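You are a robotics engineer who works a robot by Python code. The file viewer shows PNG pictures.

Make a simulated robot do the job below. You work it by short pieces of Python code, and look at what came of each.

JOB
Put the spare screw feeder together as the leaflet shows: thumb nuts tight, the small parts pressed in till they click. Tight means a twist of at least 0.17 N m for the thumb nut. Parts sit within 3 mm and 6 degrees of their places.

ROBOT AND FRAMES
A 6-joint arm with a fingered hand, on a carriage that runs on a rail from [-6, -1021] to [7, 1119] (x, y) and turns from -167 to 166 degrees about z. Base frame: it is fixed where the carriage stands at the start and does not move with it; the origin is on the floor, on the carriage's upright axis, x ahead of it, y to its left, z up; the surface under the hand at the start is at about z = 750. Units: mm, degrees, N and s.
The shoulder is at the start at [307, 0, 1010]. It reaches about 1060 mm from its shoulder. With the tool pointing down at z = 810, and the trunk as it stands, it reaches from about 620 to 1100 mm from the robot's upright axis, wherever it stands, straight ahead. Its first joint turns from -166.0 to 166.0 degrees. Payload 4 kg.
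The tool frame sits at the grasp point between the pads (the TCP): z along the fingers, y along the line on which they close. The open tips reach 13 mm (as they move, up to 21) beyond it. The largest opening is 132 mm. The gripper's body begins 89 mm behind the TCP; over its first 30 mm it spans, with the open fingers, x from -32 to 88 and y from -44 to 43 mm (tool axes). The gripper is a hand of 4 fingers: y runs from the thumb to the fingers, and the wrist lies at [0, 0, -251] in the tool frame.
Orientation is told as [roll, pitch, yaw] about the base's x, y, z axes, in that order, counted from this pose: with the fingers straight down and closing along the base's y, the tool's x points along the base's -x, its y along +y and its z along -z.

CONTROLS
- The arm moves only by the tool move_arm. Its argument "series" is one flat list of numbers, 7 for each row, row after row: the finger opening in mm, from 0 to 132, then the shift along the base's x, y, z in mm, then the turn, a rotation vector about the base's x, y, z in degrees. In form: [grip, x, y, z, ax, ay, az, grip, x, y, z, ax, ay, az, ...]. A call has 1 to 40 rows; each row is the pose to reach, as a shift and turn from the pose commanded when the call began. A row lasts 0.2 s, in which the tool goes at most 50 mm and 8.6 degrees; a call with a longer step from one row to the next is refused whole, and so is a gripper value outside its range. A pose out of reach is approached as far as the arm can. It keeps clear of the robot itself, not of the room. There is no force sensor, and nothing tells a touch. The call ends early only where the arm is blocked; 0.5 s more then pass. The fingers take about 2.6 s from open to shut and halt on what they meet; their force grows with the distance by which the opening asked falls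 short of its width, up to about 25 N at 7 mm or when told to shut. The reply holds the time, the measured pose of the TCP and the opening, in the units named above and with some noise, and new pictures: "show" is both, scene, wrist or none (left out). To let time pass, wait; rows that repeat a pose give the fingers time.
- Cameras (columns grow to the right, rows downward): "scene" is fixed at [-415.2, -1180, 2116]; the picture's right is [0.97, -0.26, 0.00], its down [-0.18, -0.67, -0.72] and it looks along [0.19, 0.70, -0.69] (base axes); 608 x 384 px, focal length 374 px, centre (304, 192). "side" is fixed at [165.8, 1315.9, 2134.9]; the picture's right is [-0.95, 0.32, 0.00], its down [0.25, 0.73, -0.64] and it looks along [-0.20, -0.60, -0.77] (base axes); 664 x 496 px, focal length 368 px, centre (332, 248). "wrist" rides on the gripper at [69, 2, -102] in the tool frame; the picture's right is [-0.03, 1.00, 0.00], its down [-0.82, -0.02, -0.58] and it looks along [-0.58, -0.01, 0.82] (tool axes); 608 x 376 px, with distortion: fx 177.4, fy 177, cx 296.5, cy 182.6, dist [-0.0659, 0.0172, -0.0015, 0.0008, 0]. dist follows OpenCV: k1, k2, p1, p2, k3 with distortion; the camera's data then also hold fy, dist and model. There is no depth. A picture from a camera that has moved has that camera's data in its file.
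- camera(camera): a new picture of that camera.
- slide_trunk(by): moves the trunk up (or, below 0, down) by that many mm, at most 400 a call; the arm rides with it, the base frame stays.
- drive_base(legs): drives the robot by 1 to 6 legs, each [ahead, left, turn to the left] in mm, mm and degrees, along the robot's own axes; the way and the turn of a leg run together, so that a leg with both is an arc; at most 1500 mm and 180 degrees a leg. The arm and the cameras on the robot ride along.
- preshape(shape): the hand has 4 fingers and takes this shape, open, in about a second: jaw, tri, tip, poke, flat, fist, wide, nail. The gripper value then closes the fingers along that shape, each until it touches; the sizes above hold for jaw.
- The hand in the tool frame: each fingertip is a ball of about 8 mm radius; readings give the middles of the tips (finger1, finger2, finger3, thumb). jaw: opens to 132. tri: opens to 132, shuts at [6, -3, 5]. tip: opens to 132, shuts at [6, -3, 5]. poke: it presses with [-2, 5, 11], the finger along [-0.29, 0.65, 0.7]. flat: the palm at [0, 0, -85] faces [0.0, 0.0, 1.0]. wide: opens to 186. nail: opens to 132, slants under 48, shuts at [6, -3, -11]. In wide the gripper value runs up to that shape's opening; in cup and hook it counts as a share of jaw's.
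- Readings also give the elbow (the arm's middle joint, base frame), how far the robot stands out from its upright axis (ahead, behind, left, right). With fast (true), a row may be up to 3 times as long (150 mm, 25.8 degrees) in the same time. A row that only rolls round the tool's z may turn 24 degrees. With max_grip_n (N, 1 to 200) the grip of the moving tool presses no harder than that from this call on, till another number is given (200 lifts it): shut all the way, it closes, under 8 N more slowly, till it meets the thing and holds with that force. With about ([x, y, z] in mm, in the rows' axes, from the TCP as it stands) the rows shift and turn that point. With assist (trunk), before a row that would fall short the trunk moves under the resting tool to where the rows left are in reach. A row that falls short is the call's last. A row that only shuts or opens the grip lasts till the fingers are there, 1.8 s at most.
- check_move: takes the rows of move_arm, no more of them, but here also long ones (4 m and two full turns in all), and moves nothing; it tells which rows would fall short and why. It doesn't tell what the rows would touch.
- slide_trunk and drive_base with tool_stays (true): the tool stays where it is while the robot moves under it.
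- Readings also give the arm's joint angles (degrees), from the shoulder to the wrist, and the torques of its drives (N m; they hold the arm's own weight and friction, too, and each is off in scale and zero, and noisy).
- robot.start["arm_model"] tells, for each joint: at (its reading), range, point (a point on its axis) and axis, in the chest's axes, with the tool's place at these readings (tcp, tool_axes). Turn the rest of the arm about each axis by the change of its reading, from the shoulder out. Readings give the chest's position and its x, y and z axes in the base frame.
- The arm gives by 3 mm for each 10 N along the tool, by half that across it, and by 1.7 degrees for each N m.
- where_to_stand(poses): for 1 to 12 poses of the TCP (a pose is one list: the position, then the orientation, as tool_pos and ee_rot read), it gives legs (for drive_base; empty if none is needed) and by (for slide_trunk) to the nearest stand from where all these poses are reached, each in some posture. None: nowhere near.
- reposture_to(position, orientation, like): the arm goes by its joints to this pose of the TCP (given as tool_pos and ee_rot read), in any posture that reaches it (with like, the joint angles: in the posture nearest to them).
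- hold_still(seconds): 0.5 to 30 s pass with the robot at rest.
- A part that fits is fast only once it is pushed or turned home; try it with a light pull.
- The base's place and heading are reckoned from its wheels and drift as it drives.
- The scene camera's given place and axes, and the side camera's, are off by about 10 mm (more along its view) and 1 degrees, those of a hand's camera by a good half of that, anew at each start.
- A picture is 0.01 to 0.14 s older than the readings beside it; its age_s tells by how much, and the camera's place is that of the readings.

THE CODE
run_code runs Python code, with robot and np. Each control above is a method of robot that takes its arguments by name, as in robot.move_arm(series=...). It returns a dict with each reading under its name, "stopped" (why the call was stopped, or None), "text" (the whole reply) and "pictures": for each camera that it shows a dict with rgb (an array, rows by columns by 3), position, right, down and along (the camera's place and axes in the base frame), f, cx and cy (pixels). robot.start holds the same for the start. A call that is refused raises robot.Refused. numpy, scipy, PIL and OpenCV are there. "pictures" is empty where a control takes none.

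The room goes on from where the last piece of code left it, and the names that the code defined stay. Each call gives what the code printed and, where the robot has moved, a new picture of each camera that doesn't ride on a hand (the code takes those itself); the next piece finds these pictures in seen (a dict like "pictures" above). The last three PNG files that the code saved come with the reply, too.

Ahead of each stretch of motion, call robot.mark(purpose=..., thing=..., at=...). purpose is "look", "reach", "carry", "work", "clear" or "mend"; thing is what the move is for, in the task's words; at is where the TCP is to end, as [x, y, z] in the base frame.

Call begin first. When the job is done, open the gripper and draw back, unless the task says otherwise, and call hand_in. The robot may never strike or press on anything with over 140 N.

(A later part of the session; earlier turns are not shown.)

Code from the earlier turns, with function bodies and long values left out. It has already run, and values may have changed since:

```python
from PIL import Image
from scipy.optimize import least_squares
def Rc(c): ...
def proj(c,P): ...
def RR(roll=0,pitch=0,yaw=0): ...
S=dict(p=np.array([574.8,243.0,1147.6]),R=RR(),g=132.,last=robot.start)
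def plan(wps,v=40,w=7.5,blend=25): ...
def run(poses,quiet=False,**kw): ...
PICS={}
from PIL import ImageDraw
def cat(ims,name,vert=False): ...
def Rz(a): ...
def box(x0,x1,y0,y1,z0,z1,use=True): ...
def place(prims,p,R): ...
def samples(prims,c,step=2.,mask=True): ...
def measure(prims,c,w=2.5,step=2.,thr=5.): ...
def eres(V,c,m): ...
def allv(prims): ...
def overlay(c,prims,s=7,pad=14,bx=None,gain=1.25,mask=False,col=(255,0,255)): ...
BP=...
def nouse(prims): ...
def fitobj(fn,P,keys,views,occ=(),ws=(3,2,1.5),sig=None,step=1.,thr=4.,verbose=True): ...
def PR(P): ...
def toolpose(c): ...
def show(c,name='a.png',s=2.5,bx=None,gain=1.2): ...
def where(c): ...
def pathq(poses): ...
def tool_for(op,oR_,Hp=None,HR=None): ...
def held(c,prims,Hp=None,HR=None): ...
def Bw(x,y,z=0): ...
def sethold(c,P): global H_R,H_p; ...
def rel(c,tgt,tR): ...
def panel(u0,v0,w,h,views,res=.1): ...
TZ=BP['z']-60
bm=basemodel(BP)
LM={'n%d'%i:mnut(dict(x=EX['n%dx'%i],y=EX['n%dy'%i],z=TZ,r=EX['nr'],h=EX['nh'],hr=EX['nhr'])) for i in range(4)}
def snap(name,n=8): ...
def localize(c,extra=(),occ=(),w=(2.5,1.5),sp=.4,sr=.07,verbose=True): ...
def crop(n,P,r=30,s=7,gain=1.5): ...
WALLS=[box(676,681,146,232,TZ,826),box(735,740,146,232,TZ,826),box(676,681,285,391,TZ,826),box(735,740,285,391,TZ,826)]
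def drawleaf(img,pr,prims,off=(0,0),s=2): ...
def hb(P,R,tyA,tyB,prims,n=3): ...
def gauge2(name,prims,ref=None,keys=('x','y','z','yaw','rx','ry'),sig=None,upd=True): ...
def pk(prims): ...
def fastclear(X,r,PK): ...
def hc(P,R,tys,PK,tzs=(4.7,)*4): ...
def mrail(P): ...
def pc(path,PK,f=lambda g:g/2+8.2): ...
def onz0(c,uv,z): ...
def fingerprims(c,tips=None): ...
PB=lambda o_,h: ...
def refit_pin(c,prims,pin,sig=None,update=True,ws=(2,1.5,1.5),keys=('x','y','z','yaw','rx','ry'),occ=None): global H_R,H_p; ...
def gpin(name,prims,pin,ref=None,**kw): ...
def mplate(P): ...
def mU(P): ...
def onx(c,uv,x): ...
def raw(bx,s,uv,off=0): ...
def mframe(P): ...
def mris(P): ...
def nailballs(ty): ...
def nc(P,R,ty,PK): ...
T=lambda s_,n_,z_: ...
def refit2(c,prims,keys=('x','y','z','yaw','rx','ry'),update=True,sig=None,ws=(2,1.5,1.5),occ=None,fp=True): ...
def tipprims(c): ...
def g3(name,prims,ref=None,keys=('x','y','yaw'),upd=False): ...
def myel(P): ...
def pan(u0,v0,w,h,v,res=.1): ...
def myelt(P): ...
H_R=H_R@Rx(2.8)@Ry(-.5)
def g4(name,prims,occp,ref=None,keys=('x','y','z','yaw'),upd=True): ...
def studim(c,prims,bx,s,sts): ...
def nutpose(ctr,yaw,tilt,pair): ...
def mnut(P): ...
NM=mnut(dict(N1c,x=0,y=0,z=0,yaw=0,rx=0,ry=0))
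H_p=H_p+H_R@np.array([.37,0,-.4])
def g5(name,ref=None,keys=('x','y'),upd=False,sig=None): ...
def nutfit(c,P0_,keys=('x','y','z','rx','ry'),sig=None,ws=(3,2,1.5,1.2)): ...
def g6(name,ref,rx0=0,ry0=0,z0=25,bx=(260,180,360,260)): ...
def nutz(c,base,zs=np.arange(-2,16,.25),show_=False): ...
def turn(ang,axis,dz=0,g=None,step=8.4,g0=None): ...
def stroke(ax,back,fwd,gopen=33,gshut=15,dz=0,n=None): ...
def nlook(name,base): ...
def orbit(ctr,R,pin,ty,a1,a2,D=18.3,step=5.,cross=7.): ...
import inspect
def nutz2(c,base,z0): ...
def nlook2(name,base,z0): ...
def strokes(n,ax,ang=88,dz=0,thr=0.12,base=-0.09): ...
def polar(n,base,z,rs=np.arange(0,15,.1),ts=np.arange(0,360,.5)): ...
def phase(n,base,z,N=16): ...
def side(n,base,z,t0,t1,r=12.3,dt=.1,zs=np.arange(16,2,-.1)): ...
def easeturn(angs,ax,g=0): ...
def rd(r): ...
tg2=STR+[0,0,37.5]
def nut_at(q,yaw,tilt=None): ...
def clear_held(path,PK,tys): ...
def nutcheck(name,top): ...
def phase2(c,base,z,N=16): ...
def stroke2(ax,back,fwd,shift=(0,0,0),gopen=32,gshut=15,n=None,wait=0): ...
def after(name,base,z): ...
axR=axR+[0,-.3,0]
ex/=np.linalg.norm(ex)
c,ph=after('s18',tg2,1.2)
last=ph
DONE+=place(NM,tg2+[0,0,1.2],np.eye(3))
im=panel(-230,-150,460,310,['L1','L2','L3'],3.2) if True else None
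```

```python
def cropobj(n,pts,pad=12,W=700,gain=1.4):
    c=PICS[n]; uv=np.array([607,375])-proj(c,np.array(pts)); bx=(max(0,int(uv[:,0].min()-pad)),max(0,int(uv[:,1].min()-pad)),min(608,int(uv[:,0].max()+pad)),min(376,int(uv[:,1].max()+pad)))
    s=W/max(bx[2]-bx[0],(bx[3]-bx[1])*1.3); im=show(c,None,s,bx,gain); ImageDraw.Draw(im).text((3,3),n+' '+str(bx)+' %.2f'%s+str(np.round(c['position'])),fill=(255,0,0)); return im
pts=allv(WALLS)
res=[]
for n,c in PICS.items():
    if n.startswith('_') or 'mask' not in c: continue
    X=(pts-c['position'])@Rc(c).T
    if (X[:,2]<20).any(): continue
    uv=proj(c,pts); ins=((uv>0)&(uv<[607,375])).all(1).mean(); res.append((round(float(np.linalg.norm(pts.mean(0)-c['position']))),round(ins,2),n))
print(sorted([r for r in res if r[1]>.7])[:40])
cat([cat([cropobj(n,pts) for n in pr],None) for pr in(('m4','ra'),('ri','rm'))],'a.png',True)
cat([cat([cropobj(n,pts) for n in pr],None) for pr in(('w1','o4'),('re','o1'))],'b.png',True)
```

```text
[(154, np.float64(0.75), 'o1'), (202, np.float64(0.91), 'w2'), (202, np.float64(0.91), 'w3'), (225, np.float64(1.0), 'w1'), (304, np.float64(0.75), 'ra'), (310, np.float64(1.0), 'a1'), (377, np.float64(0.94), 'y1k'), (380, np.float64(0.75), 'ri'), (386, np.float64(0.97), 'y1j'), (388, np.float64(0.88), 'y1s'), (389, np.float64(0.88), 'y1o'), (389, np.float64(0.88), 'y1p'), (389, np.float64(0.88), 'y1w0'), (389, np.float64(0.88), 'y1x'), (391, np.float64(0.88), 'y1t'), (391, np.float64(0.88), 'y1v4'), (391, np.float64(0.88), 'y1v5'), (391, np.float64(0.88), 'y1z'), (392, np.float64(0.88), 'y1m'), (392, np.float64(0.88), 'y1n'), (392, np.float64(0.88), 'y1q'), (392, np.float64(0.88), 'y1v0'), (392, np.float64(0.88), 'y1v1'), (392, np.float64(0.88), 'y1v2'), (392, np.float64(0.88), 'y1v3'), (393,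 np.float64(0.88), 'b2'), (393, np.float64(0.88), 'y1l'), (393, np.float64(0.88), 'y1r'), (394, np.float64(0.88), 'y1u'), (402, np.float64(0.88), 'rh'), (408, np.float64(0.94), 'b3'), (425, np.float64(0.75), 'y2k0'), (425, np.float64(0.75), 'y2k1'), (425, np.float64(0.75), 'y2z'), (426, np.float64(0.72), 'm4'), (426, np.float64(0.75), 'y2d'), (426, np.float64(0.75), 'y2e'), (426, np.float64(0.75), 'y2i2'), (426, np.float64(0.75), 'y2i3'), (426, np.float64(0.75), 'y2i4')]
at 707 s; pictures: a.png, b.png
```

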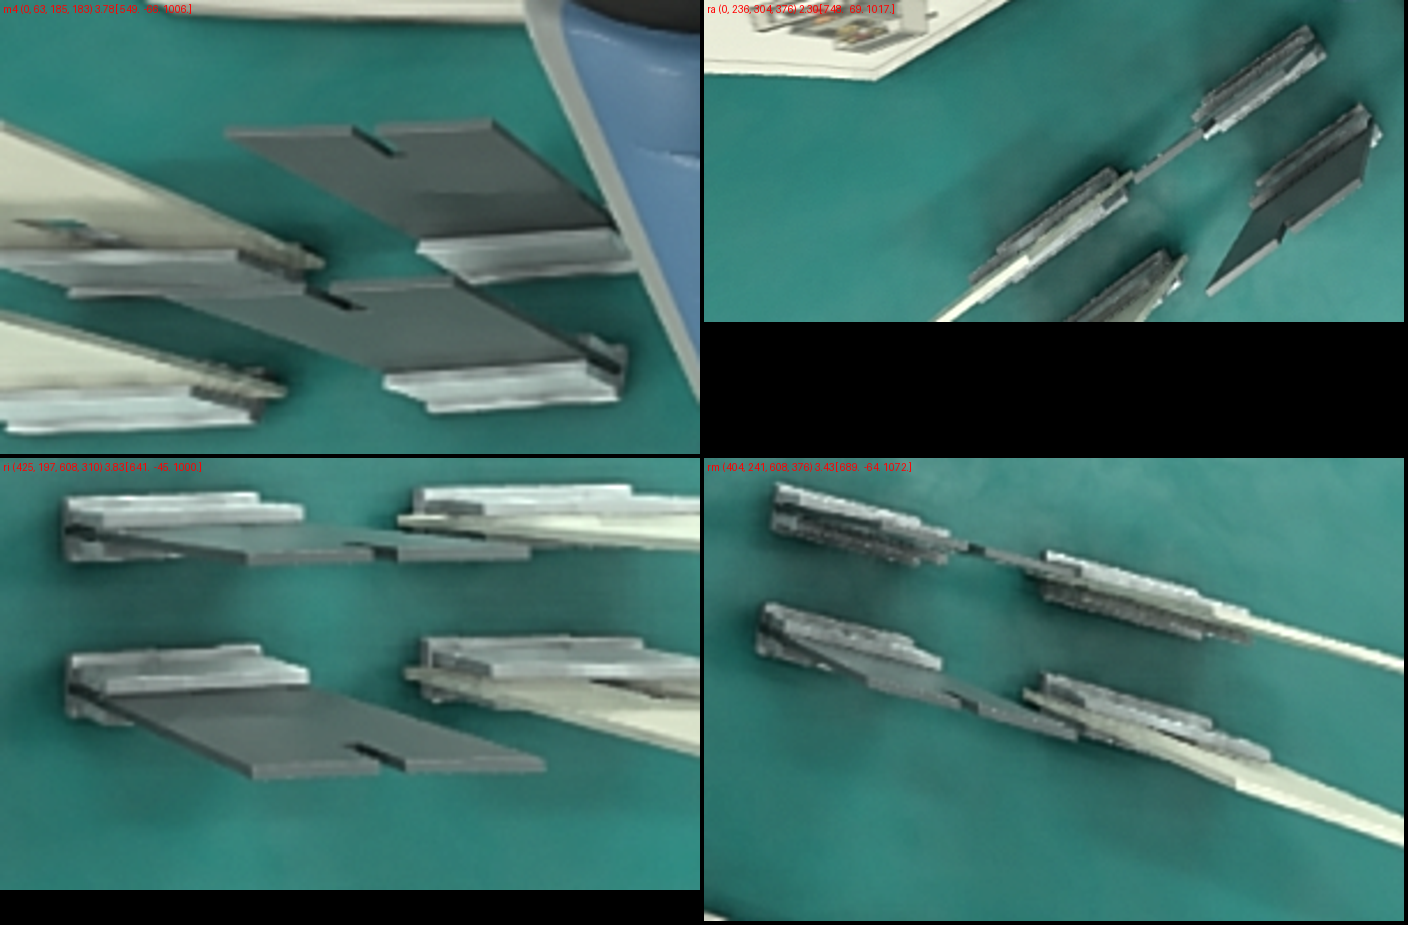

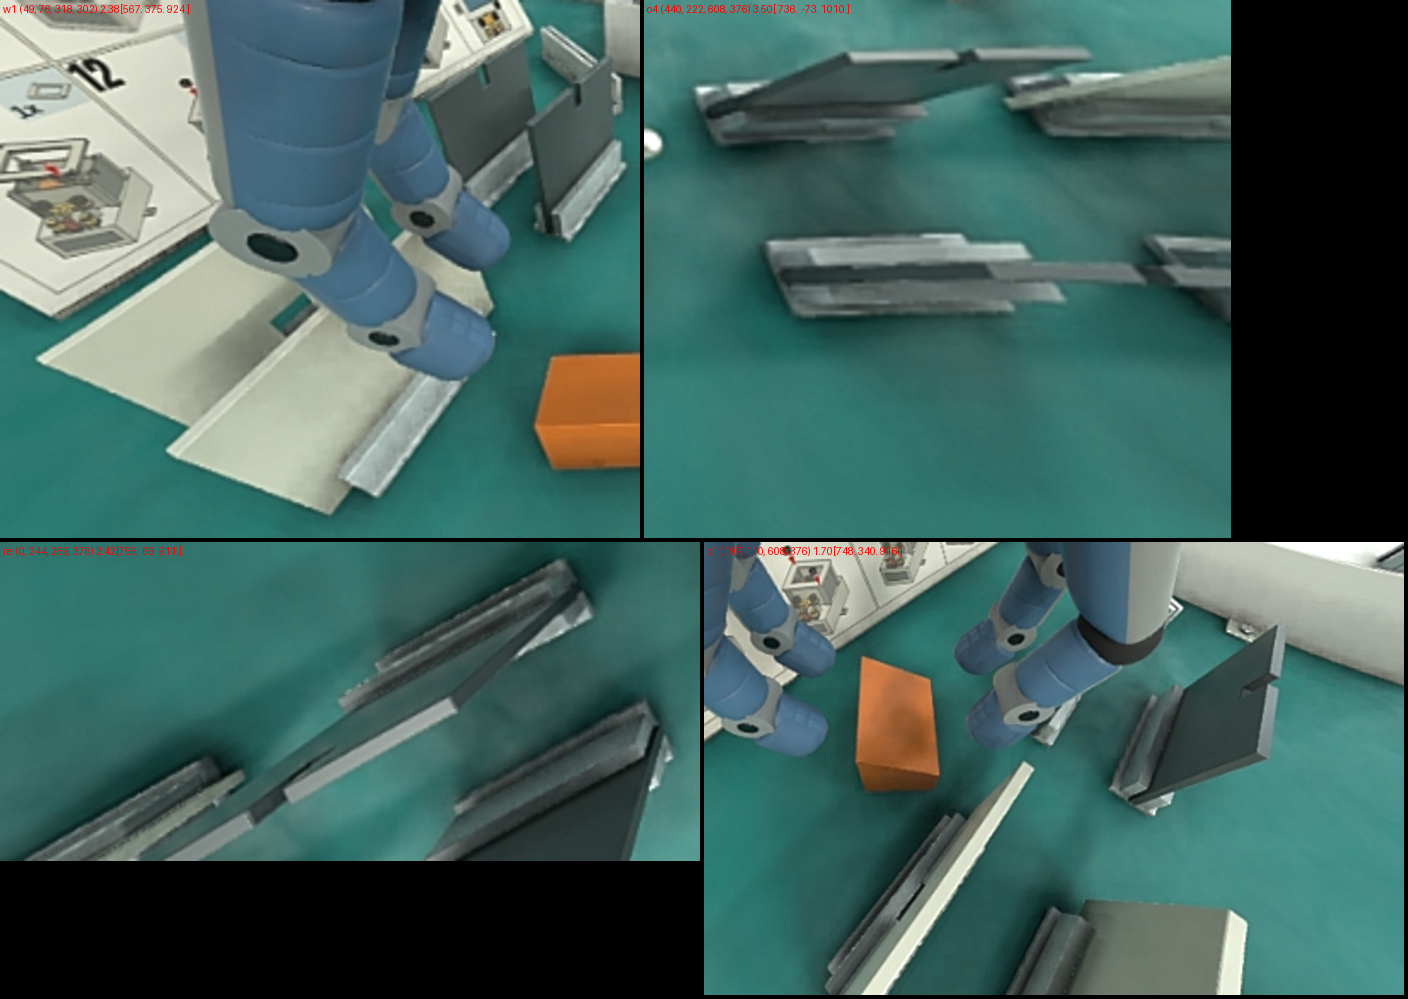

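```python
def trig(obs,x0):
    f=lambda X:np.concatenate([(np.array([607,375])-proj(PICS[n],X[None])[0])-np.array(uv) for n,uv in obs]); s=least_squares(f,x0); return s.x.round(1),round(np.abs(s.fun).max(),1)
m4=lambda u,v:('m4',(u/3.78-.5,63+v/3.78-.5)); ri=lambda u,v:('ri',(425+u/3.83-.5,197+(v-458)/3.83-.5)); w1=lambda u,v:('w1',(49+u/2.38-.5,76+v/2.38-.5)); ra=lambda u,v:('ra',((u-704)/2.3-.5,236+v/2.3-.5))
x0=np.array([700,200,820.])
print(trig([m4(493,123),ri(250,771),w1(517,40),ra(1208,128)],x0)); print(trig([m4(228,133),ri(545,765),w1(428,97)],x0))
print(trig([m4(457,283),ri(247,557),w1(610,55),ra(1361,181)],x0)); print(trig([ri(530,552),w1(530,127),ra(1209,292)],x0))
for n in ['m4','m5','m6','ri','ra','rm','re','rg','rh','o1','o4','w1','w2','w3','a1']: print(n,'e' in PICS[n],PICS[n].get('e'))
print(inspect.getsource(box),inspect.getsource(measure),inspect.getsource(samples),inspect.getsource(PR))
```

```text
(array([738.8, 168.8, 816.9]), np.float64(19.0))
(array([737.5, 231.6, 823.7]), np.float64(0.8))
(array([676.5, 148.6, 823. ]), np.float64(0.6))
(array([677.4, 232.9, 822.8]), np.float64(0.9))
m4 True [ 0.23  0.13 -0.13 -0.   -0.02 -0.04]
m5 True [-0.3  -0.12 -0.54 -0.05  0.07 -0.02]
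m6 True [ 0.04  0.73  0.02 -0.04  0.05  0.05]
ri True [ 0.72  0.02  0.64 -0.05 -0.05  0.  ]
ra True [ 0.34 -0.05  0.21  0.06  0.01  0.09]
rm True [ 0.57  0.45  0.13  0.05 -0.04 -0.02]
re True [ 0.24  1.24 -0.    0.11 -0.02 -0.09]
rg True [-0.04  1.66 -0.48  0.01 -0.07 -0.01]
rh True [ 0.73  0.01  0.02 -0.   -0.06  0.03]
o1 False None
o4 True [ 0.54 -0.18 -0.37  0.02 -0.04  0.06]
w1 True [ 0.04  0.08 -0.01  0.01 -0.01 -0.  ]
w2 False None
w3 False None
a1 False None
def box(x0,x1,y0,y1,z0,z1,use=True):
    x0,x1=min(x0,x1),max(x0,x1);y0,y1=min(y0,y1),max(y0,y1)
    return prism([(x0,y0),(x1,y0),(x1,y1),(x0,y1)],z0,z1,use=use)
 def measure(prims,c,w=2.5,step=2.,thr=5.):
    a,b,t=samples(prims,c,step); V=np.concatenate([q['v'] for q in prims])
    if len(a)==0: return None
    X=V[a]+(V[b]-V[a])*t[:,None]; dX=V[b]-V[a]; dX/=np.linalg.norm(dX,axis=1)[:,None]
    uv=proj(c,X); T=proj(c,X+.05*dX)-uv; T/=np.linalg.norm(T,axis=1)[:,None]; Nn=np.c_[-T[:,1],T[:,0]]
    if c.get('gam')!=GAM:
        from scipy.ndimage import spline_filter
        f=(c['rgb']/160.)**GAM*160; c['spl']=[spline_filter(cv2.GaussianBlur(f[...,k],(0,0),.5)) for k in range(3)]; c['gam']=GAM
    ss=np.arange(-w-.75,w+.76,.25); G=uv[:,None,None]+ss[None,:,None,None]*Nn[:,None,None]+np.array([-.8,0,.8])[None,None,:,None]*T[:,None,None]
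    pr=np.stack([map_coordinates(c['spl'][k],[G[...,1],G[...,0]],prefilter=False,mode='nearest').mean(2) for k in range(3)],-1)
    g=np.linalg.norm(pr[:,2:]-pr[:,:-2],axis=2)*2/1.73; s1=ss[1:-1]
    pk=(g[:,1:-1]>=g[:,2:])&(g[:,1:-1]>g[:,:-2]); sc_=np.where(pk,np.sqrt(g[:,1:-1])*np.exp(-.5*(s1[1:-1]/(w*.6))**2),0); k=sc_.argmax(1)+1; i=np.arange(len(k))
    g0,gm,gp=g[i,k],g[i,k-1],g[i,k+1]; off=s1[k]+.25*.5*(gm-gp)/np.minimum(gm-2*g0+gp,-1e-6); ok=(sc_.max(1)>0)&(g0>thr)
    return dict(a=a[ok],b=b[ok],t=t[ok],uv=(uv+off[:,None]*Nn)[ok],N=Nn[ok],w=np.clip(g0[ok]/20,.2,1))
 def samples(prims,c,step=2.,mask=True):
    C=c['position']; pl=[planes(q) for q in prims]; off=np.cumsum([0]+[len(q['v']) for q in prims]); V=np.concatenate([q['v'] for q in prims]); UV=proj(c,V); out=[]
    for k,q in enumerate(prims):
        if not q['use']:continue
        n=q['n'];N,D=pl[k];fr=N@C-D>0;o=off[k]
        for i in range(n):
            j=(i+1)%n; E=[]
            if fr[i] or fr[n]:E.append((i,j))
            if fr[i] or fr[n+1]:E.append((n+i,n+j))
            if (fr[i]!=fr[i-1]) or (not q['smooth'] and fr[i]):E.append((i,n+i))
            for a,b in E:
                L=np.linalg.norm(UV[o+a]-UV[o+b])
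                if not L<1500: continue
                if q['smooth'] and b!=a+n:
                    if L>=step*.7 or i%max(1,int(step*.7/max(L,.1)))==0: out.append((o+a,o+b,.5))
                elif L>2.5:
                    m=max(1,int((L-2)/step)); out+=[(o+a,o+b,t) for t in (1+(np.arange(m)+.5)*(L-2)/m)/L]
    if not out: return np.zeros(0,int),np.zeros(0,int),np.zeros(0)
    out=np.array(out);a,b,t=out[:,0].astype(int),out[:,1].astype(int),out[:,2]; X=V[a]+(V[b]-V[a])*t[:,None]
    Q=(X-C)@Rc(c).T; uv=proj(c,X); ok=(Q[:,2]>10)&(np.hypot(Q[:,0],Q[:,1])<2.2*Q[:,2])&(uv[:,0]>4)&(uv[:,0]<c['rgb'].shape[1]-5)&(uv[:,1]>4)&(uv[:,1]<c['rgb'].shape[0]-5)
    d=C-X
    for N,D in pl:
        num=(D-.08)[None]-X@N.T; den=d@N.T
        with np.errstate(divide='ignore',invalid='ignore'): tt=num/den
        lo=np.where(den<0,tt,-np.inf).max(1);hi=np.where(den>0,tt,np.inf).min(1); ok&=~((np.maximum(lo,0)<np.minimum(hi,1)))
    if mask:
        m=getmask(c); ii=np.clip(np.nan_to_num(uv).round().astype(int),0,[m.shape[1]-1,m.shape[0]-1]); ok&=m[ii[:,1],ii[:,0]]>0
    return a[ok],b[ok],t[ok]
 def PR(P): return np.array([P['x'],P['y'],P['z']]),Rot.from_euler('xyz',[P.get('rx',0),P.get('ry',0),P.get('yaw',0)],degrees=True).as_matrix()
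at 707 s; pictures: none, as the robot has not moved
```

```python
def wallm(P,top=True):
    """wall in its own frame: origin at the middle of its top edge, length along y, thickness along x"""
    T,L,H=P['T']/2,P['L']/2,P['H']; out=[]
    if P.get('nw',0)<=0: return [box(-T,T,-L,L,-H,0)]
    a,b=P['nc']-P['nw']/2,P['nc']+P['nw']/2
    return [box(-T,T,-L,a,-H,0),box(-T,T,b,L,-H,0),box(-T+.02,T-.02,a-.3,b+.3,-H+.02,-P['nd']) if P['up'] else box(-T+.02,T-.02,a-.3,b+.3,-H+P['nd'],-.02)]
def mwall(P): return place(wallm(P),*PR(P))
def holder(x,y,L=80): return [box(x-12,x+12,y-L/2,y+L/2,TZ,TZ+4,use=False),box(x-7.5,x+7.5,y-L/2,y+L/2,TZ,TZ+19,use=False)]
W={'d1':dict(x=677,y=190.7,z=823,yaw=-.6,rx=0,ry=0,T=4,L=84.5,H=70,nc=0,nw=7,nd=12,up=1),'d2':dict(x=737.3,y=189.5,z=823,yaw=-.6,rx=0,ry=0,T=4,L=84.5,H=70,nc=0,nw=7,nd=12,up=1),
   'c1':dict(x=678,y=338,z=823,yaw=-.6,rx=0,ry=0,T=4,L=105,H=70,nw=0),'c2':dict(x=738.3,y=337.5,z=823,yaw=-.6,rx=0,ry=0,T=4,L=105,H=70,nc=0,nw=16,nd=29,up=0)}
HO=holder(677,190.5)+holder(737.3,190)+holder(678,338,84)+holder(738.3,338,84)
VW=['m4','m5','ri','ra','rm','re','rg','rh','o4','w1']
def fitwall(k,keys,views=VW,ws=(3,2,1.5,1.2),sig=None):
    P=dict(W[k]); oth=sum([mwall(W[j]) for j in W if j!=k],[])+HO+bm; cs=[PICS[v] for v in views]; p0=np.array([P[q] for q in keys],float); sg=np.array([(sig or {}).get(q,3.) for q in keys])
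    occs=[nouse(oth+fingerprims(c)) for c in cs]
    for w in ws:
        M=[measure(mwall(P)+o,c,w,1.,4.) for c,o in zip(cs,occs)]
        def f(x):
            V=allv(mwall({**P,**dict(zip(keys,x))})); return np.concatenate([eres(V,c,m)/.35 for c,m in zip(cs,M) if m is not None]+[(x-p0)/sg])
        s_=least_squares(f,[P[q] for q in keys],loss='soft_l1' if w>1.6 else 'cauchy'); P.update(dict(zip(keys,map(float,s_.x))))
    sd_=np.sqrt(np.diag(np.linalg.inv(s_.jac.T@s_.jac))); print(k,' '.join('%s=%.2f(%.2f)'%(q,P[q],e) for q,e in zip(keys,sd_)),'| n',len(s_.fun),'med',round(np.median(np.abs(s_.fun))*.35,2)); W[k]=P
for k in('d1','d2'): fitwall(k,['x','y','z','yaw','ry','T','L','nc','nw','nd'],ws=(2,1.5,1.2))
for k in('c1','c2'): fitwall(k,['x','y','z','yaw','ry','T','L'],ws=(2.5,1.5,1.2))
pr=sum([mwall(W[j]) for j in W],[])+HO
cat([cat([overlay('m4',pr,s=4,bx=(0,80,180,180)),overlay('w1',pr+fingerprims(PICS['w1']),s=2.6,bx=(49,76,318,302))],None),cat([overlay('ri',pr,s=4,bx=(425,197,608,290)),overlay('re',pr,s=2.6,bx=(0,244,290,376))],None)],'a.png',True)
```

```text
d1 x=677.33(0.02) y=190.98(0.06) z=823.22(0.06) yaw=-0.17(0.04) ry=-0.15(0.06) T=3.69(0.04) L=83.61(0.11) nc=0.05(0.12) nw=6.96(0.22) nd=10.56(0.39) | n 2401 med 0.15
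d2 x=737.56(0.01) y=191.18(0.08) z=823.11(0.06) yaw=-0.33(0.02) ry=-0.46(0.04) T=3.60(0.02) L=84.52(0.16) nc=-0.03(0.11) nw=7.32(0.11) nd=9.94(0.46) | n 2820 med 0.15
c1 x=677.55(0.06) y=332.99(0.38) z=823.75(0.10) yaw=0.79(0.08) ry=0.20(0.07) T=3.85(0.05) L=87.90(0.76) | n 1032 med 0.17
c2 x=738.07(0.06) y=340.19(0.26) z=822.92(0.06) yaw=0.06(0.05) ry=-0.34(0.06) T=4.24(0.04) L=100.84(0.56) | n 2311 med 0.21
at 707 s; pictures: a.png
```

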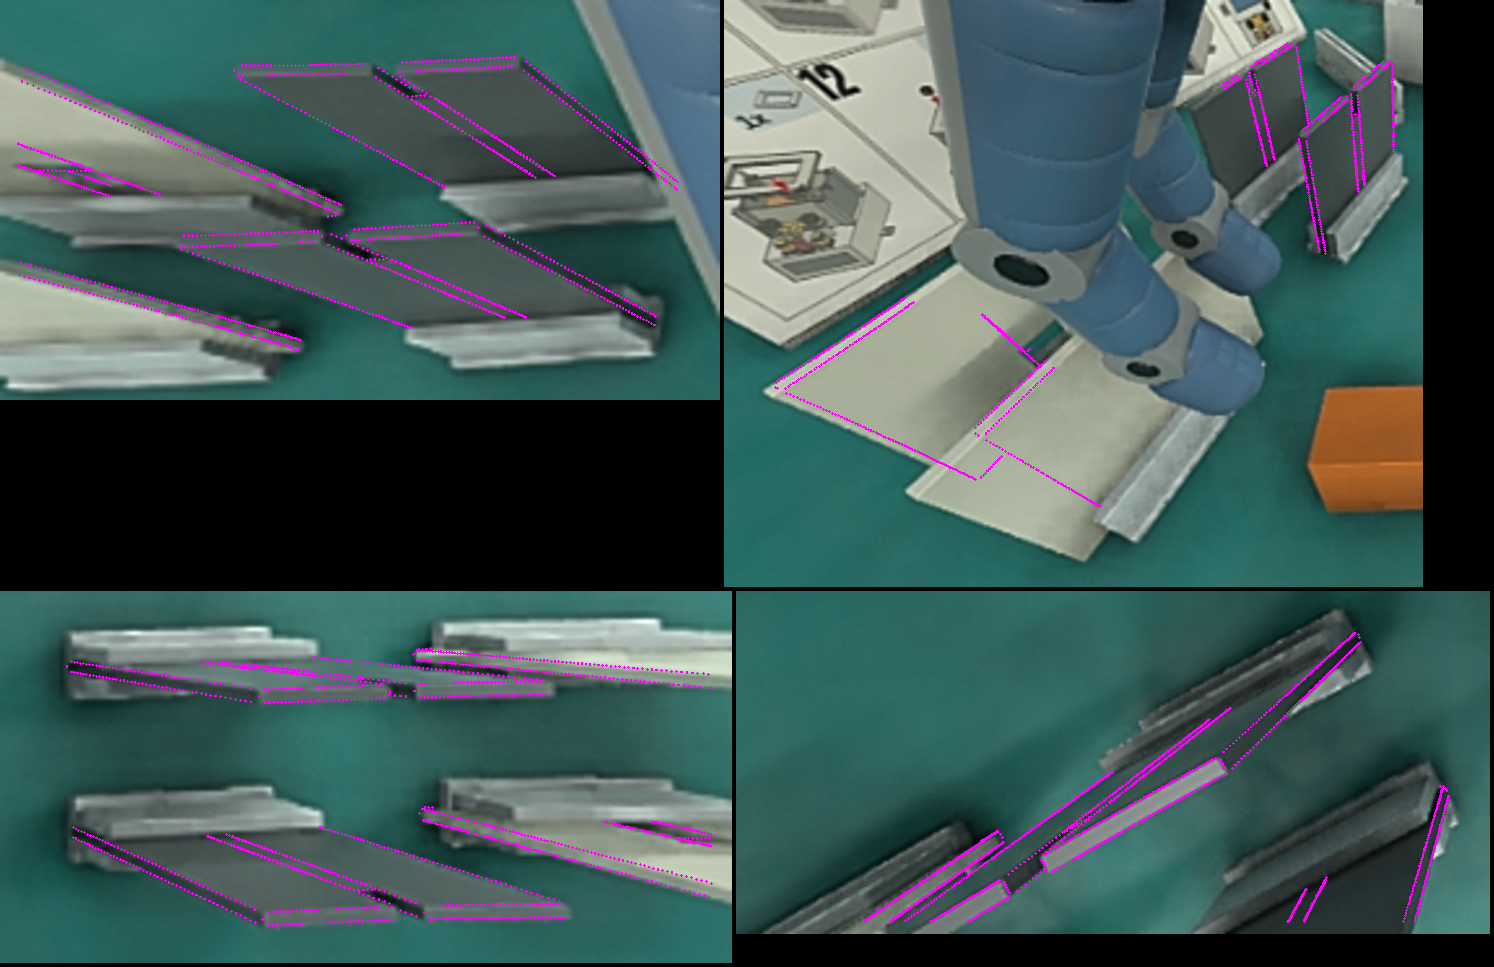

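```python
o,Rb_=PR(BP) if 'z' in BP else (None,None); print(BP)
Rb_=Rz(BP['yaw']); O_B=Bw(0,0,0)
def toB(X): return (np.array(X)-O_B)@Rb_
for i,q in enumerate(bm[:31]):
    v=toB(q['v']); print(i,v.min(0).round(1),v.max(0).round(1),q['use'])
```

```text
{'x': 646.0734327132187, 'y': -44.42935151830079, 'z': 809.8724794201469, 'yaw': -0.29352779207726415, 'L': 98.10496987177696, 'W': 63.921604354779475, 'H': 60.0, 'pf': -24.843772497963446, 'pr': 65.36218850047847, 'py': 55.18573132105766, 'ph': 70.04368695017264, 'pc': 2.4637616813526564, 'sx': -81.09977192203542, 'sy': 26.003574117423508, 'so': 10.253143695357094, 'si': 7.811589638726243, 'sh': 5.981137847680807, 'rx': -88.6392494388924, 'rox': 7.197542714590162, 'roy': 10.180825196654808, 'ox': -51.995123638319534, 'oy': 28.13338298500921, 'orad': 6.998753802117541, 'oh': 30.338035764999464, 'st': 50.94374298051405, 'sr': 2.2885059771661505, 'ts': 85.5906090096999, 'tox': 2.4692437644433896, 'toy': 2.4993164112890747}
0 [-98.1 -63.9 -60. ] [98.1 63.9  0. ] True
1 [-32.2  52.7   0. ] [-22.4  62.6  70. ] True
2 [-22.4  57.6   0. ] [-17.5  62.6  70. ] True
3 [-32.2  47.8   0. ] [-27.3  52.7  70. ] True
4 [-22.4  47.8   0. ] [-17.5  52.7  70. ] True
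5 [-32.2 -62.6   0. ] [-22.4 -52.7  70. ] True
6 [-22.4 -62.6   0. ] [-17.5 -57.6  70. ] True
7 [-32.2 -52.7   0. ] [-27.3 -47.8  70. ] True
8 [-22.4 -52.7   0. ] [-17.5 -47.8  70. ] True
9 [-29.6 -60.   70. ] [-25.  -55.4  85.6] True
10 [62.9 52.7  0. ] [72.8 62.6 70. ] True
11 [58.  57.6  0. ] [62.9 62.6 70. ] True
12 [67.8 47.8  0. ] [72.8 52.7 70. ] True
13 [58.  47.8  0. ] [62.9 52.7 70. ] True
14 [65.5 55.4 70. ] [70.1 60.  85.6] True
15 [ 62.9 -62.6   0. ] [ 72.8 -52.7  70. ] True
16 [ 58.  -62.6   0. ] [ 62.9 -57.6  70. ] True
17 [ 67.8 -52.7   0. ] [ 72.8 -47.8  70. ] True
18 [ 58.  -52.7   0. ] [ 62.9 -47.8  70. ] True
19 [-91.4  15.8   0. ] [-88.9  36.3   6. ] True
20 [-73.3  15.8   0. ] [-70.8  36.3   6. ] True
21 [-91.4  15.8   0. ] [-70.8  18.2   6. ] True
22 [-91.4  33.8   0. ] [-70.8  36.3   6. ] True
23 [-91.4 -36.3   0. ] [-88.9 -15.8   6. ] True
24 [-73.3 -36.3   0. ] [-70.8 -15.8   6. ] True
25 [-91.4 -36.3   0. ] [-70.8 -33.8   6. ] True
26 [-91.4 -18.2   0. ] [-70.8 -15.8   6. ] True
27 [-95.8 -10.2   0. ] [-93.4  10.2   6. ] True
28 [-83.9 -10.2   0. ] [-81.4  10.2   6. ] True
29 [-95.8 -10.2   0. ] [-81.4  -7.7   6. ] True
30 [-95.8   7.7   0. ] [-81.4  10.2   6. ] True
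at 707 s; pictures: none, as the robot has not moved
```

```python
for k in('d1','d2'): W[k].update(T=3.65,L=84.1,nc=0,nw=7.1,nd=10.3,z=823.15)
W['c1'].update(x=677.9,y=340,z=823.15,yaw=-.3,ry=0,T=3.65,L=104.2); W['c2'].update(x=738.2,y=340.5,z=823.15,yaw=-.3,ry=0,T=3.65,L=104.2)
def wbox(P,use=True): return place([box(-P['T']/2,P['T']/2,-P['L']/2,P['L']/2,-P['H'],0,use=use)],*PR(P))
p0=S['p'].copy(); R0_=S['R']
Rg=RR(0,0,-90+W['d1']['yaw']); Pg=np.array([W['d1']['x'],W['d1']['y'],823.15-9+5]); Ph=Pg+[0,0,24]
sv=dict(S); S['g']=31
path1=[(p0,R0_,31)]+plan([(p0+[0,0,12],R0_,31,7),(p0+[-4,0,52],R0_,31,20)])
S['p'],S['R'],S['g']=path1[-1]
path2=plan([([600,20,935],RR(0,12,-88),28,38),([668,165,890],Rg,24,38),(Ph+[0,0,14],Rg,24,22),(Ph,Rg,24,8)])
S.update(sv)
envW=bm+DONE+sum(LM.values(),[])+sum([wbox(W[k]) for k in W],[])+HO; PKw=pk(envW)
cl=[hc(P,R,g/2+8.2,PKw)[0] for P,R,g in path1+path2]; print(cl); print(pathq(path1+path2)[::4]); assert min(cl)>1.5
robot.mark(purpose='clear',thing='thumb nut',at=[float(x) for x in path1[-1][0]])
run(path1,quiet=True,max_grip_n=18)
robot.mark(purpose='reach',thing='side wall',at=[float(x) for x in Pg])
r=run(path2)
c=snap('d1a'); localize(c,extra=wbox(W['d2']),occ=fingerprims(c)+wbox(W['d1'])+wbox(W['c1'])+wbox(W['c2'])+HO); where(c)
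overlay(c,sum([wbox(W[k]) for k in W],[])+HO+fingerprims(c),s=2.3,bx=(0,0,608,376)).save('a.png')
```

```text
[3.0, 4.0, 8.2, 15.5, 23.8, 41.5, 37.8, 33.3, 41.6, 63.1, 64.6, 54.9, 40.6, 27.8, 21.2, 15.9]
[[ 63.51   3.35 115.53  22.01  68.02 -23.71   0.  ]
 [ 63.62   0.54 110.44  21.04  75.41 -20.76   0.  ]
 [ 38.37   5.09 103.47   7.95  69.96  10.15   0.  ]
 [ 25.23  18.62  91.84   0.    69.54  27.3    0.  ]]
t 711.6 pos [677.0, 192.1, 841.7] rot [-0.2, 0.2, -90.2] grip 23.8 | cmd [677.33 190.98 843.15] [  0.     0.   -90.17] | q [24.2, 21.5, 0.0, 92.6, 0.3, 66.0, 28.3] stopped: None
loc e [ 0.46  0.    0.11  0.   -0.02  0.05] n 494 med 0.23
tool [677.36 192.02 841.59] [ -0.23   0.18 -90.14] err [ 0.03  1.04 -1.56] [0.18 0.23 0.03]
at 712 s; pictures: scene, side, a.png
```

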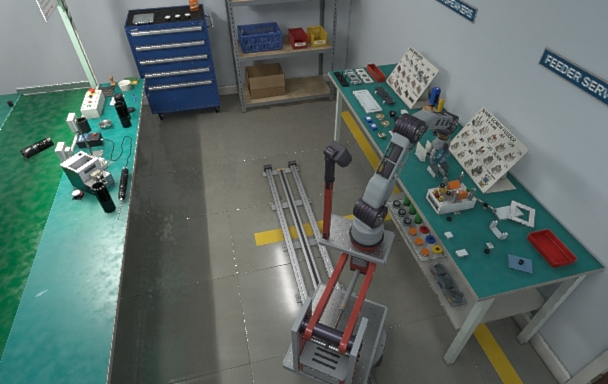

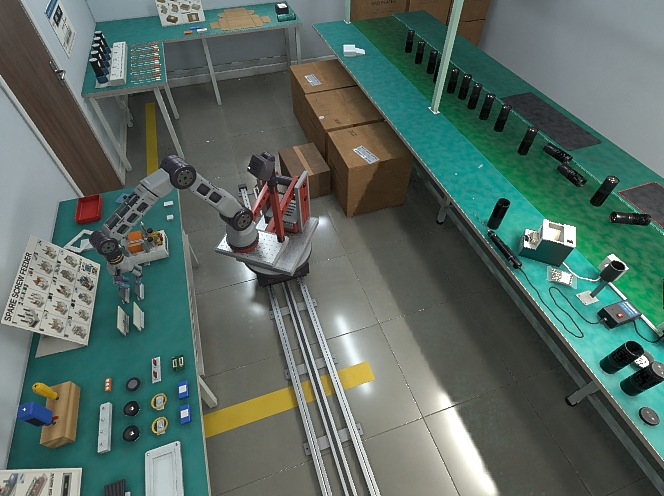

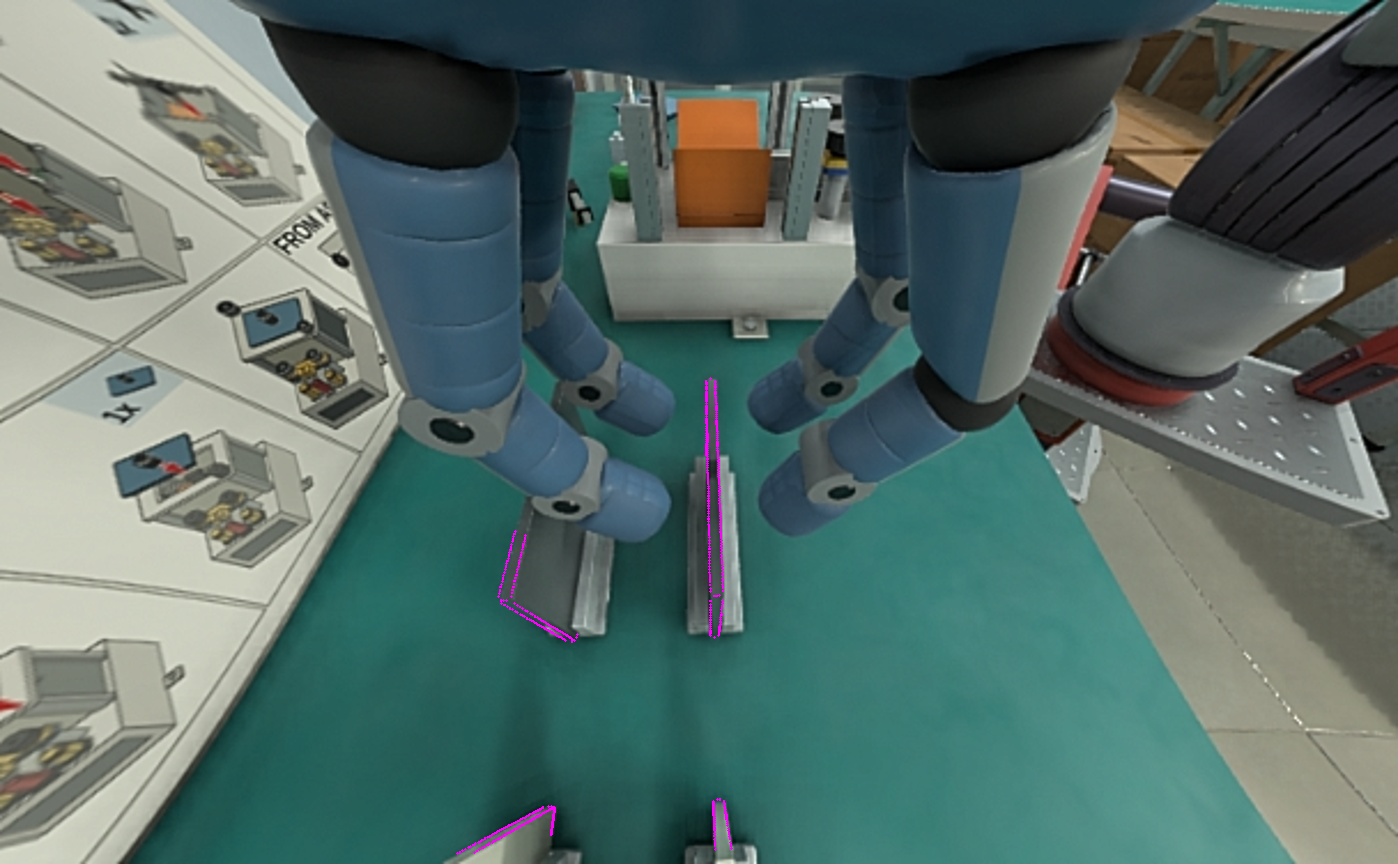

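```python
def fitw(c,P,keys=('x','y','yaw','ry'),sig=None,ws=(1.5,1.2,1.2),occ=None):
    return fitobj(wbox,P,list(keys),[c],occ=(HO if occ is None else occ)+fingerprims(c),ws=ws,sig=sig or dict(x=1,y=1,z=.5,yaw=1,ry=1,rx=1),step=.7)
P=fitw(c,W['d1']); p,R=toolpose(c); err=p-c['cmd'][0]
Pg=np.array([P['x'],P['y'],823.15-9+5]); Pc=Pg-err*[.8,.8,.6]
run(plan([(Pc+[0,0,8],Rg,22,6),(Pc,Rg,20,4)]),quiet=True)
c=snap('d1b'); localize(c,extra=wbox(W['d2']),occ=fingerprims(c)+wbox(W['d1'])+wbox(W['c1'])+wbox(W['c2'])+HO); p,R=where(c); P=fitw(c,W['d1']); print(R.T@(PR(P)[0]-p),c['tips'])
overlay(c,wbox(P)+HO,s=5,pad=30).save('a.png')
```

```text
x=677.14(0.04) y=190.98(0.30) yaw=-0.36(0.08) ry=0.93(0.17) | n 316 med 0.11
loc e [ 0.19  0.13 -0.15  0.05 -0.01  0.01] n 335 med 0.19
tool [677.48 191.79 818.82] [ -0.19   0.24 -90.17] err [ 0.37  1.64 -1.26] [0.24 0.19 0.  ]
x=677.19(0.03) y=190.71(0.27) yaw=-0.52(0.05) ry=0.17(0.11) | n 424 med 0.2
[-1.06 -0.3  -4.33] [[18.3, 17.8, 5.1], [-18.0, 18.3, 5.3], [-17.7, -17.2, 4.6], [18.3, -18.1, 5.0]]
at 713 s; pictures: scene, side, a.png
```

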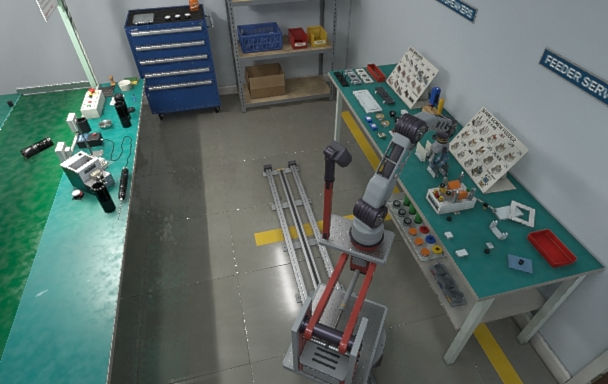

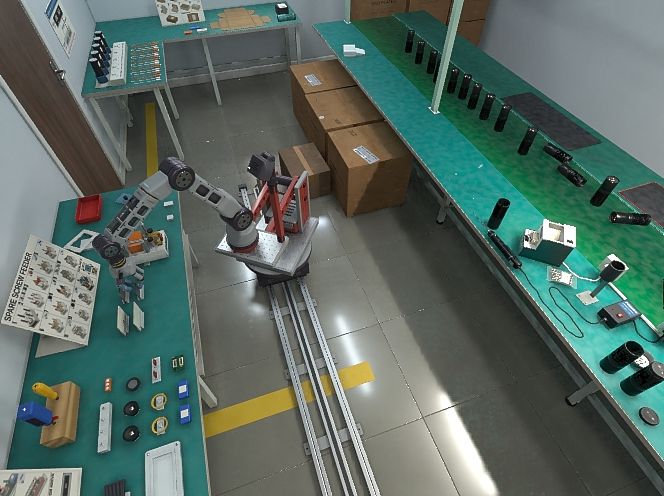

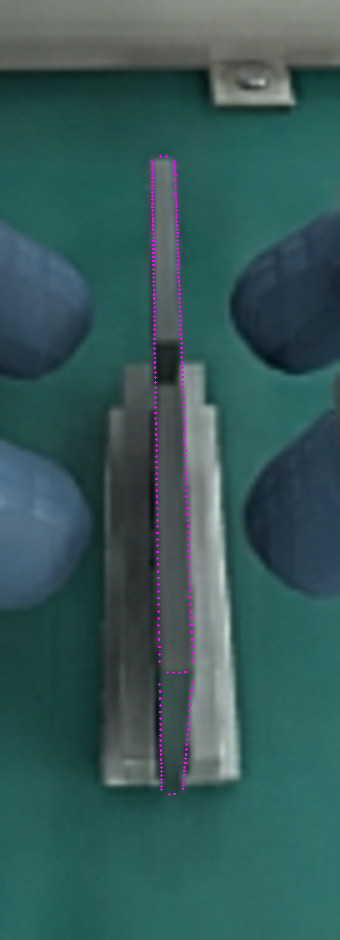

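```python
W['d1'].update(x=P['x'],y=190.85,yaw=P['yaw'],ry=P['ry'])
run([(S['p'],S['R'],0)]*2,max_grip_n=18)
c=snap('d1c'); localize(c,extra=wbox(W['d2']),occ=fingerprims(c)+wbox(W['d1'])+wbox(W['c1'])+wbox(W['c2'])+HO); p,R=where(c); print(c['tips'])
def fitw2(c,P,keys,sig,ws=(1.5,1.2,1.2),occ=()): return fitobj(wbox,P,list(keys),[c],occ=list(occ)+tipprims(c),ws=ws,sig=sig,step=.7)
P=fitw2(c,W['d1'],('x','y','yaw','ry'),dict(x=1,y=.3,yaw=1,ry=1),occ=HO); sethold(c,P)
im1=overlay(c,wbox(P)+HO,s=5,pad=30)
robot.mark(purpose='carry',thing='side wall',at=[float(x) for x in Bw(20.26,-55.19,66)])
run(plan([(S['p']+[0,0,8],None,0,4),(S['p']+[0,0,26],None,0,7)]),quiet=True)
c=snap('d1d'); localize(c,extra=wbox(W['d2']),occ=fingerprims(c)+wbox(W['d1'])+wbox(W['c1'])+wbox(W['c2'])+HO); p,R=where(c); print(c['tips'])
WM=[box(-3.65/2,3.65/2,-42.05,42.05,-70,0)]
cat([im1,overlay(c,held(c,WM),s=5,pad=30)],'a.png')
```

```text
t 714.5 pos [677.4, 192.1, 819.3] rot [-0.2, 0.2, -90.2] grip 0.3 | cmd [677.11 190.15 820.08] [  0.     0.   -90.17] | q [24.2, 22.6, 0.0, 94.6, 0.3, 62.9, 28.3] stopped: None
loc e [ 0.31  0.09 -0.11  0.05 -0.01 -0.01] n 314 med 0.19
tool [677.57 191.77 818.9 ] [ -0.19   0.25 -90.19] err [ 0.46  1.62 -1.18] [ 0.25  0.19 -0.02]
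[[17.8, 8.0, 4.1], [-17.8, 7.8, 4.6], [-18.0, -6.5, 3.9], [17.1, -5.8, 4.4]]
x=678.10(0.57) y=190.69(0.32) yaw=-0.35(0.89) ry=0.12(0.17) | n 97 med 0.16
hold [-1.05  0.51 -4.25] [  0.25  -0.07 -89.84]
loc e [ 0.46  0.18 -0.58  0.11 -0.02  0.04] n 475 med 0.24
tool [677.46 192.   844.86] [ -0.09   0.3  -90.2 ] err [ 0.35  1.86 -1.22] [ 0.3   0.08 -0.03]
[[17.8, 8.0, 4.1], [-17.8, 7.8, 4.6], [-17.5, -6.1, 5.4], [17.1, -5.8, 4.4]]
at 716 s; pictures: scene, side, a.png
```

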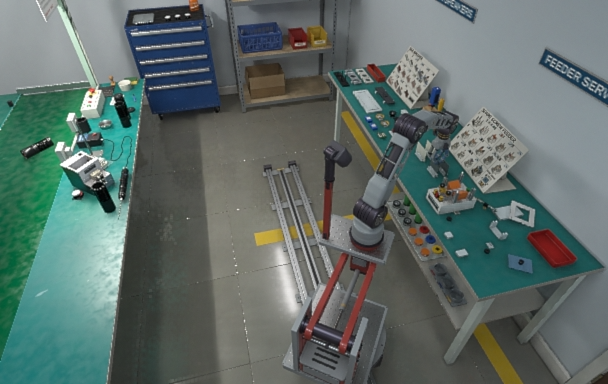

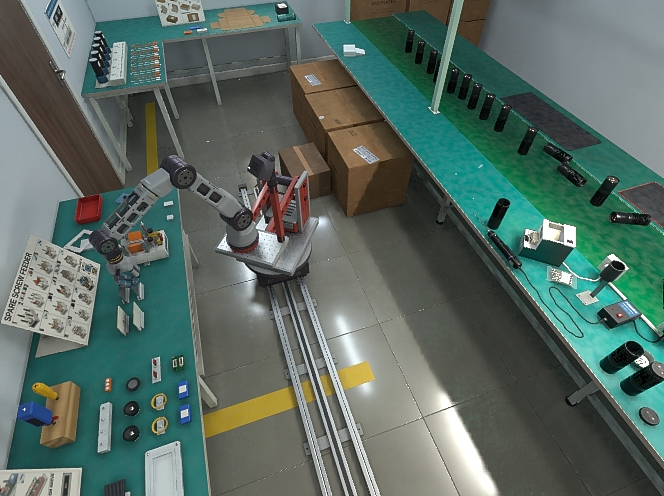

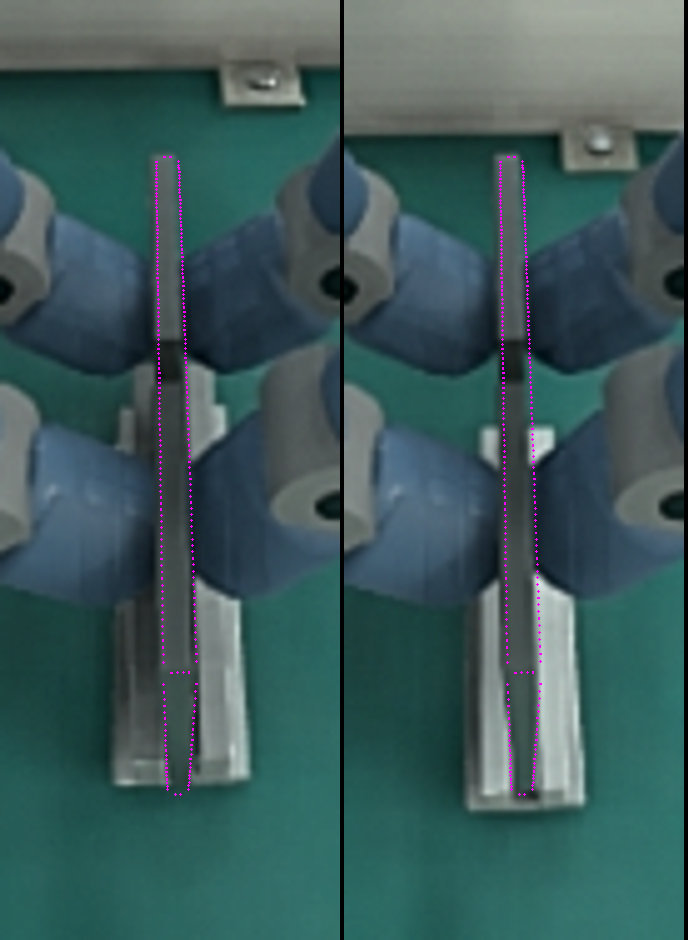

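```python
def refit_wall(c,M,keys=('x','yaw','ry','y'),sig=None,ws=(1.5,1.2,1.),update=True,occ=()):
    """pose of a held wall about its own top middle"""
    global H_p,H_R
    p,R=toolpose(c); op,oR=p+R@H_p,R@H_R
    def fn(P):
        dp,dR=PR(P); return place(M,op+oR@dp,oR@dR)
    P=fitobj(fn,dict(x=0,y=0,z=0,rx=0,ry=0,yaw=0),list(keys),[c],list(occ),ws=ws,sig=sig or dict(x=1,y=.15,z=.2,yaw=1,ry=2,rx=.3),step=.6)
    if update: dp,dR=PR(P); H_p=H_p+H_R@dp; H_R=H_R@dR
    return P
refit_wall(c,WM); im1=overlay(c,held(c,WM),s=5,pad=20); print(H_p)
Rt=Rz(BP['yaw']+90); tw=Bw(20.26,-55.19,70.)
def wall_at(q,Rw): return tool_for(q,Rw)
def clear_wall(path,PK,M,ty=7):
    out=[]; V=allv(M); lo,hi=V.min(0),V.max(0); G=np.array([[0,y,z] for y in np.linspace(lo[1]+1.8,hi[1]-1.8,15) for z in np.linspace(lo[2]+1.8,hi[2]-1.8,9)])
    for P,R,g in path: out.append((hc(P,R,ty,PK)[0],round(float(fastclear((G@H_R.T+H_p)@R.T+P,np.full(len(G),1.8),PK)[0]),1)))
    return out
a=wall_at([676,178,905],Rz(3)); b=wall_at([668,75,985],Rz(35)); c_=wall_at(tw+[0,22,106],Rz(83)); d_=wall_at(tw+[0,0,95],Rt); e_=wall_at(tw+[0,0,75],Rt)
path=plan([(a[0],a[1],0,25),(b[0],b[1],0,35),(c_[0],c_[1],0,35),(d_[0],d_[1],0,14),(e_[0],e_[1],0,6)])
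PKw=pk(bm+DONE+wbox(W['d2'])+wbox(W['c1'])+wbox(W['c2'])+HO); cl=clear_wall(path,PKw,WM); print(cl); print(pathq(path)[::4]); assert min(min(x) for x in cl)>2.5
run(path)
c=snap('d1e'); localize(c,occ=fingerprims(c)+held(c,WM)); where(c); refit_wall(c,WM); rel(c,tw,Rt)
cat([im1,overlay(c,held(c,WM)+bm+DONE+fingerprims(c),s=5,bx=(240,130,380,330))],'a.png')
```

```text
x=0.60(0.03) yaw=0.07(0.06) ry=0.77(0.11) y=0.99(0.17) | n 255 med 0.18
[-0.07  1.11 -4.25]
[(57.4, 35.8), (77.1, 56.6), (93.8, 63.1), (102.8, 77.4), (88.3, 58.1), (83.7, 44.2), (85.5, 32.0), (79.1, 24.6), (77.2, 30.0), (80.5, 35.7), (88.3, 41.2), (86.7, 44.5), (78.7, 32.4), (71.4, 17.9), (65.8, 8.9), (60.3, 4.5), (54.8, 3.7), (49.5, 3.7)]
[[ 24.69  19.45  91.24  -0.03  68.98  26.4    0.  ]
 [ 31.86  12.47  88.52   0.3   78.33  -3.34   0.  ]
 [ 42.71   8.5   89.36   0.67  81.81 -44.22   0.  ]
 [ 54.08   7.72  90.35   0.73  82.11 -85.26   0.  ]
 [ 56.58   8.15  93.52   0.7   78.62 -94.16   0.  ]]
t 719.9 pos [666.3, -99.9, 950.8] rot [0.3, 0.5, -0.5] grip 0.3 | cmd [ 665.96 -100.78  950.61] [ 0.7   0.25 -0.2 ] | q [56.0, 8.6, 0.0, 94.0, 0.4, 78.1, -93.3] stopped: None
loc e [ 0.5   0.23  0.32  0.01 -0.    0.03] n 1089 med 0.21
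tool [666.29 -98.98 951.01] [ 0.36  0.51 -0.42] err [0.33 1.81 0.39] [-0.34  0.26 -0.21]
x=0.10(0.03) yaw=0.16(0.06) ry=0.00(0.10) y=-0.04(0.17) | n 245 med 0.1
part rel target [ 0.4   1.94 75.39] rot [-0.34  0.26 -0.05]
at 720 s; pictures: scene, side, a.png
```

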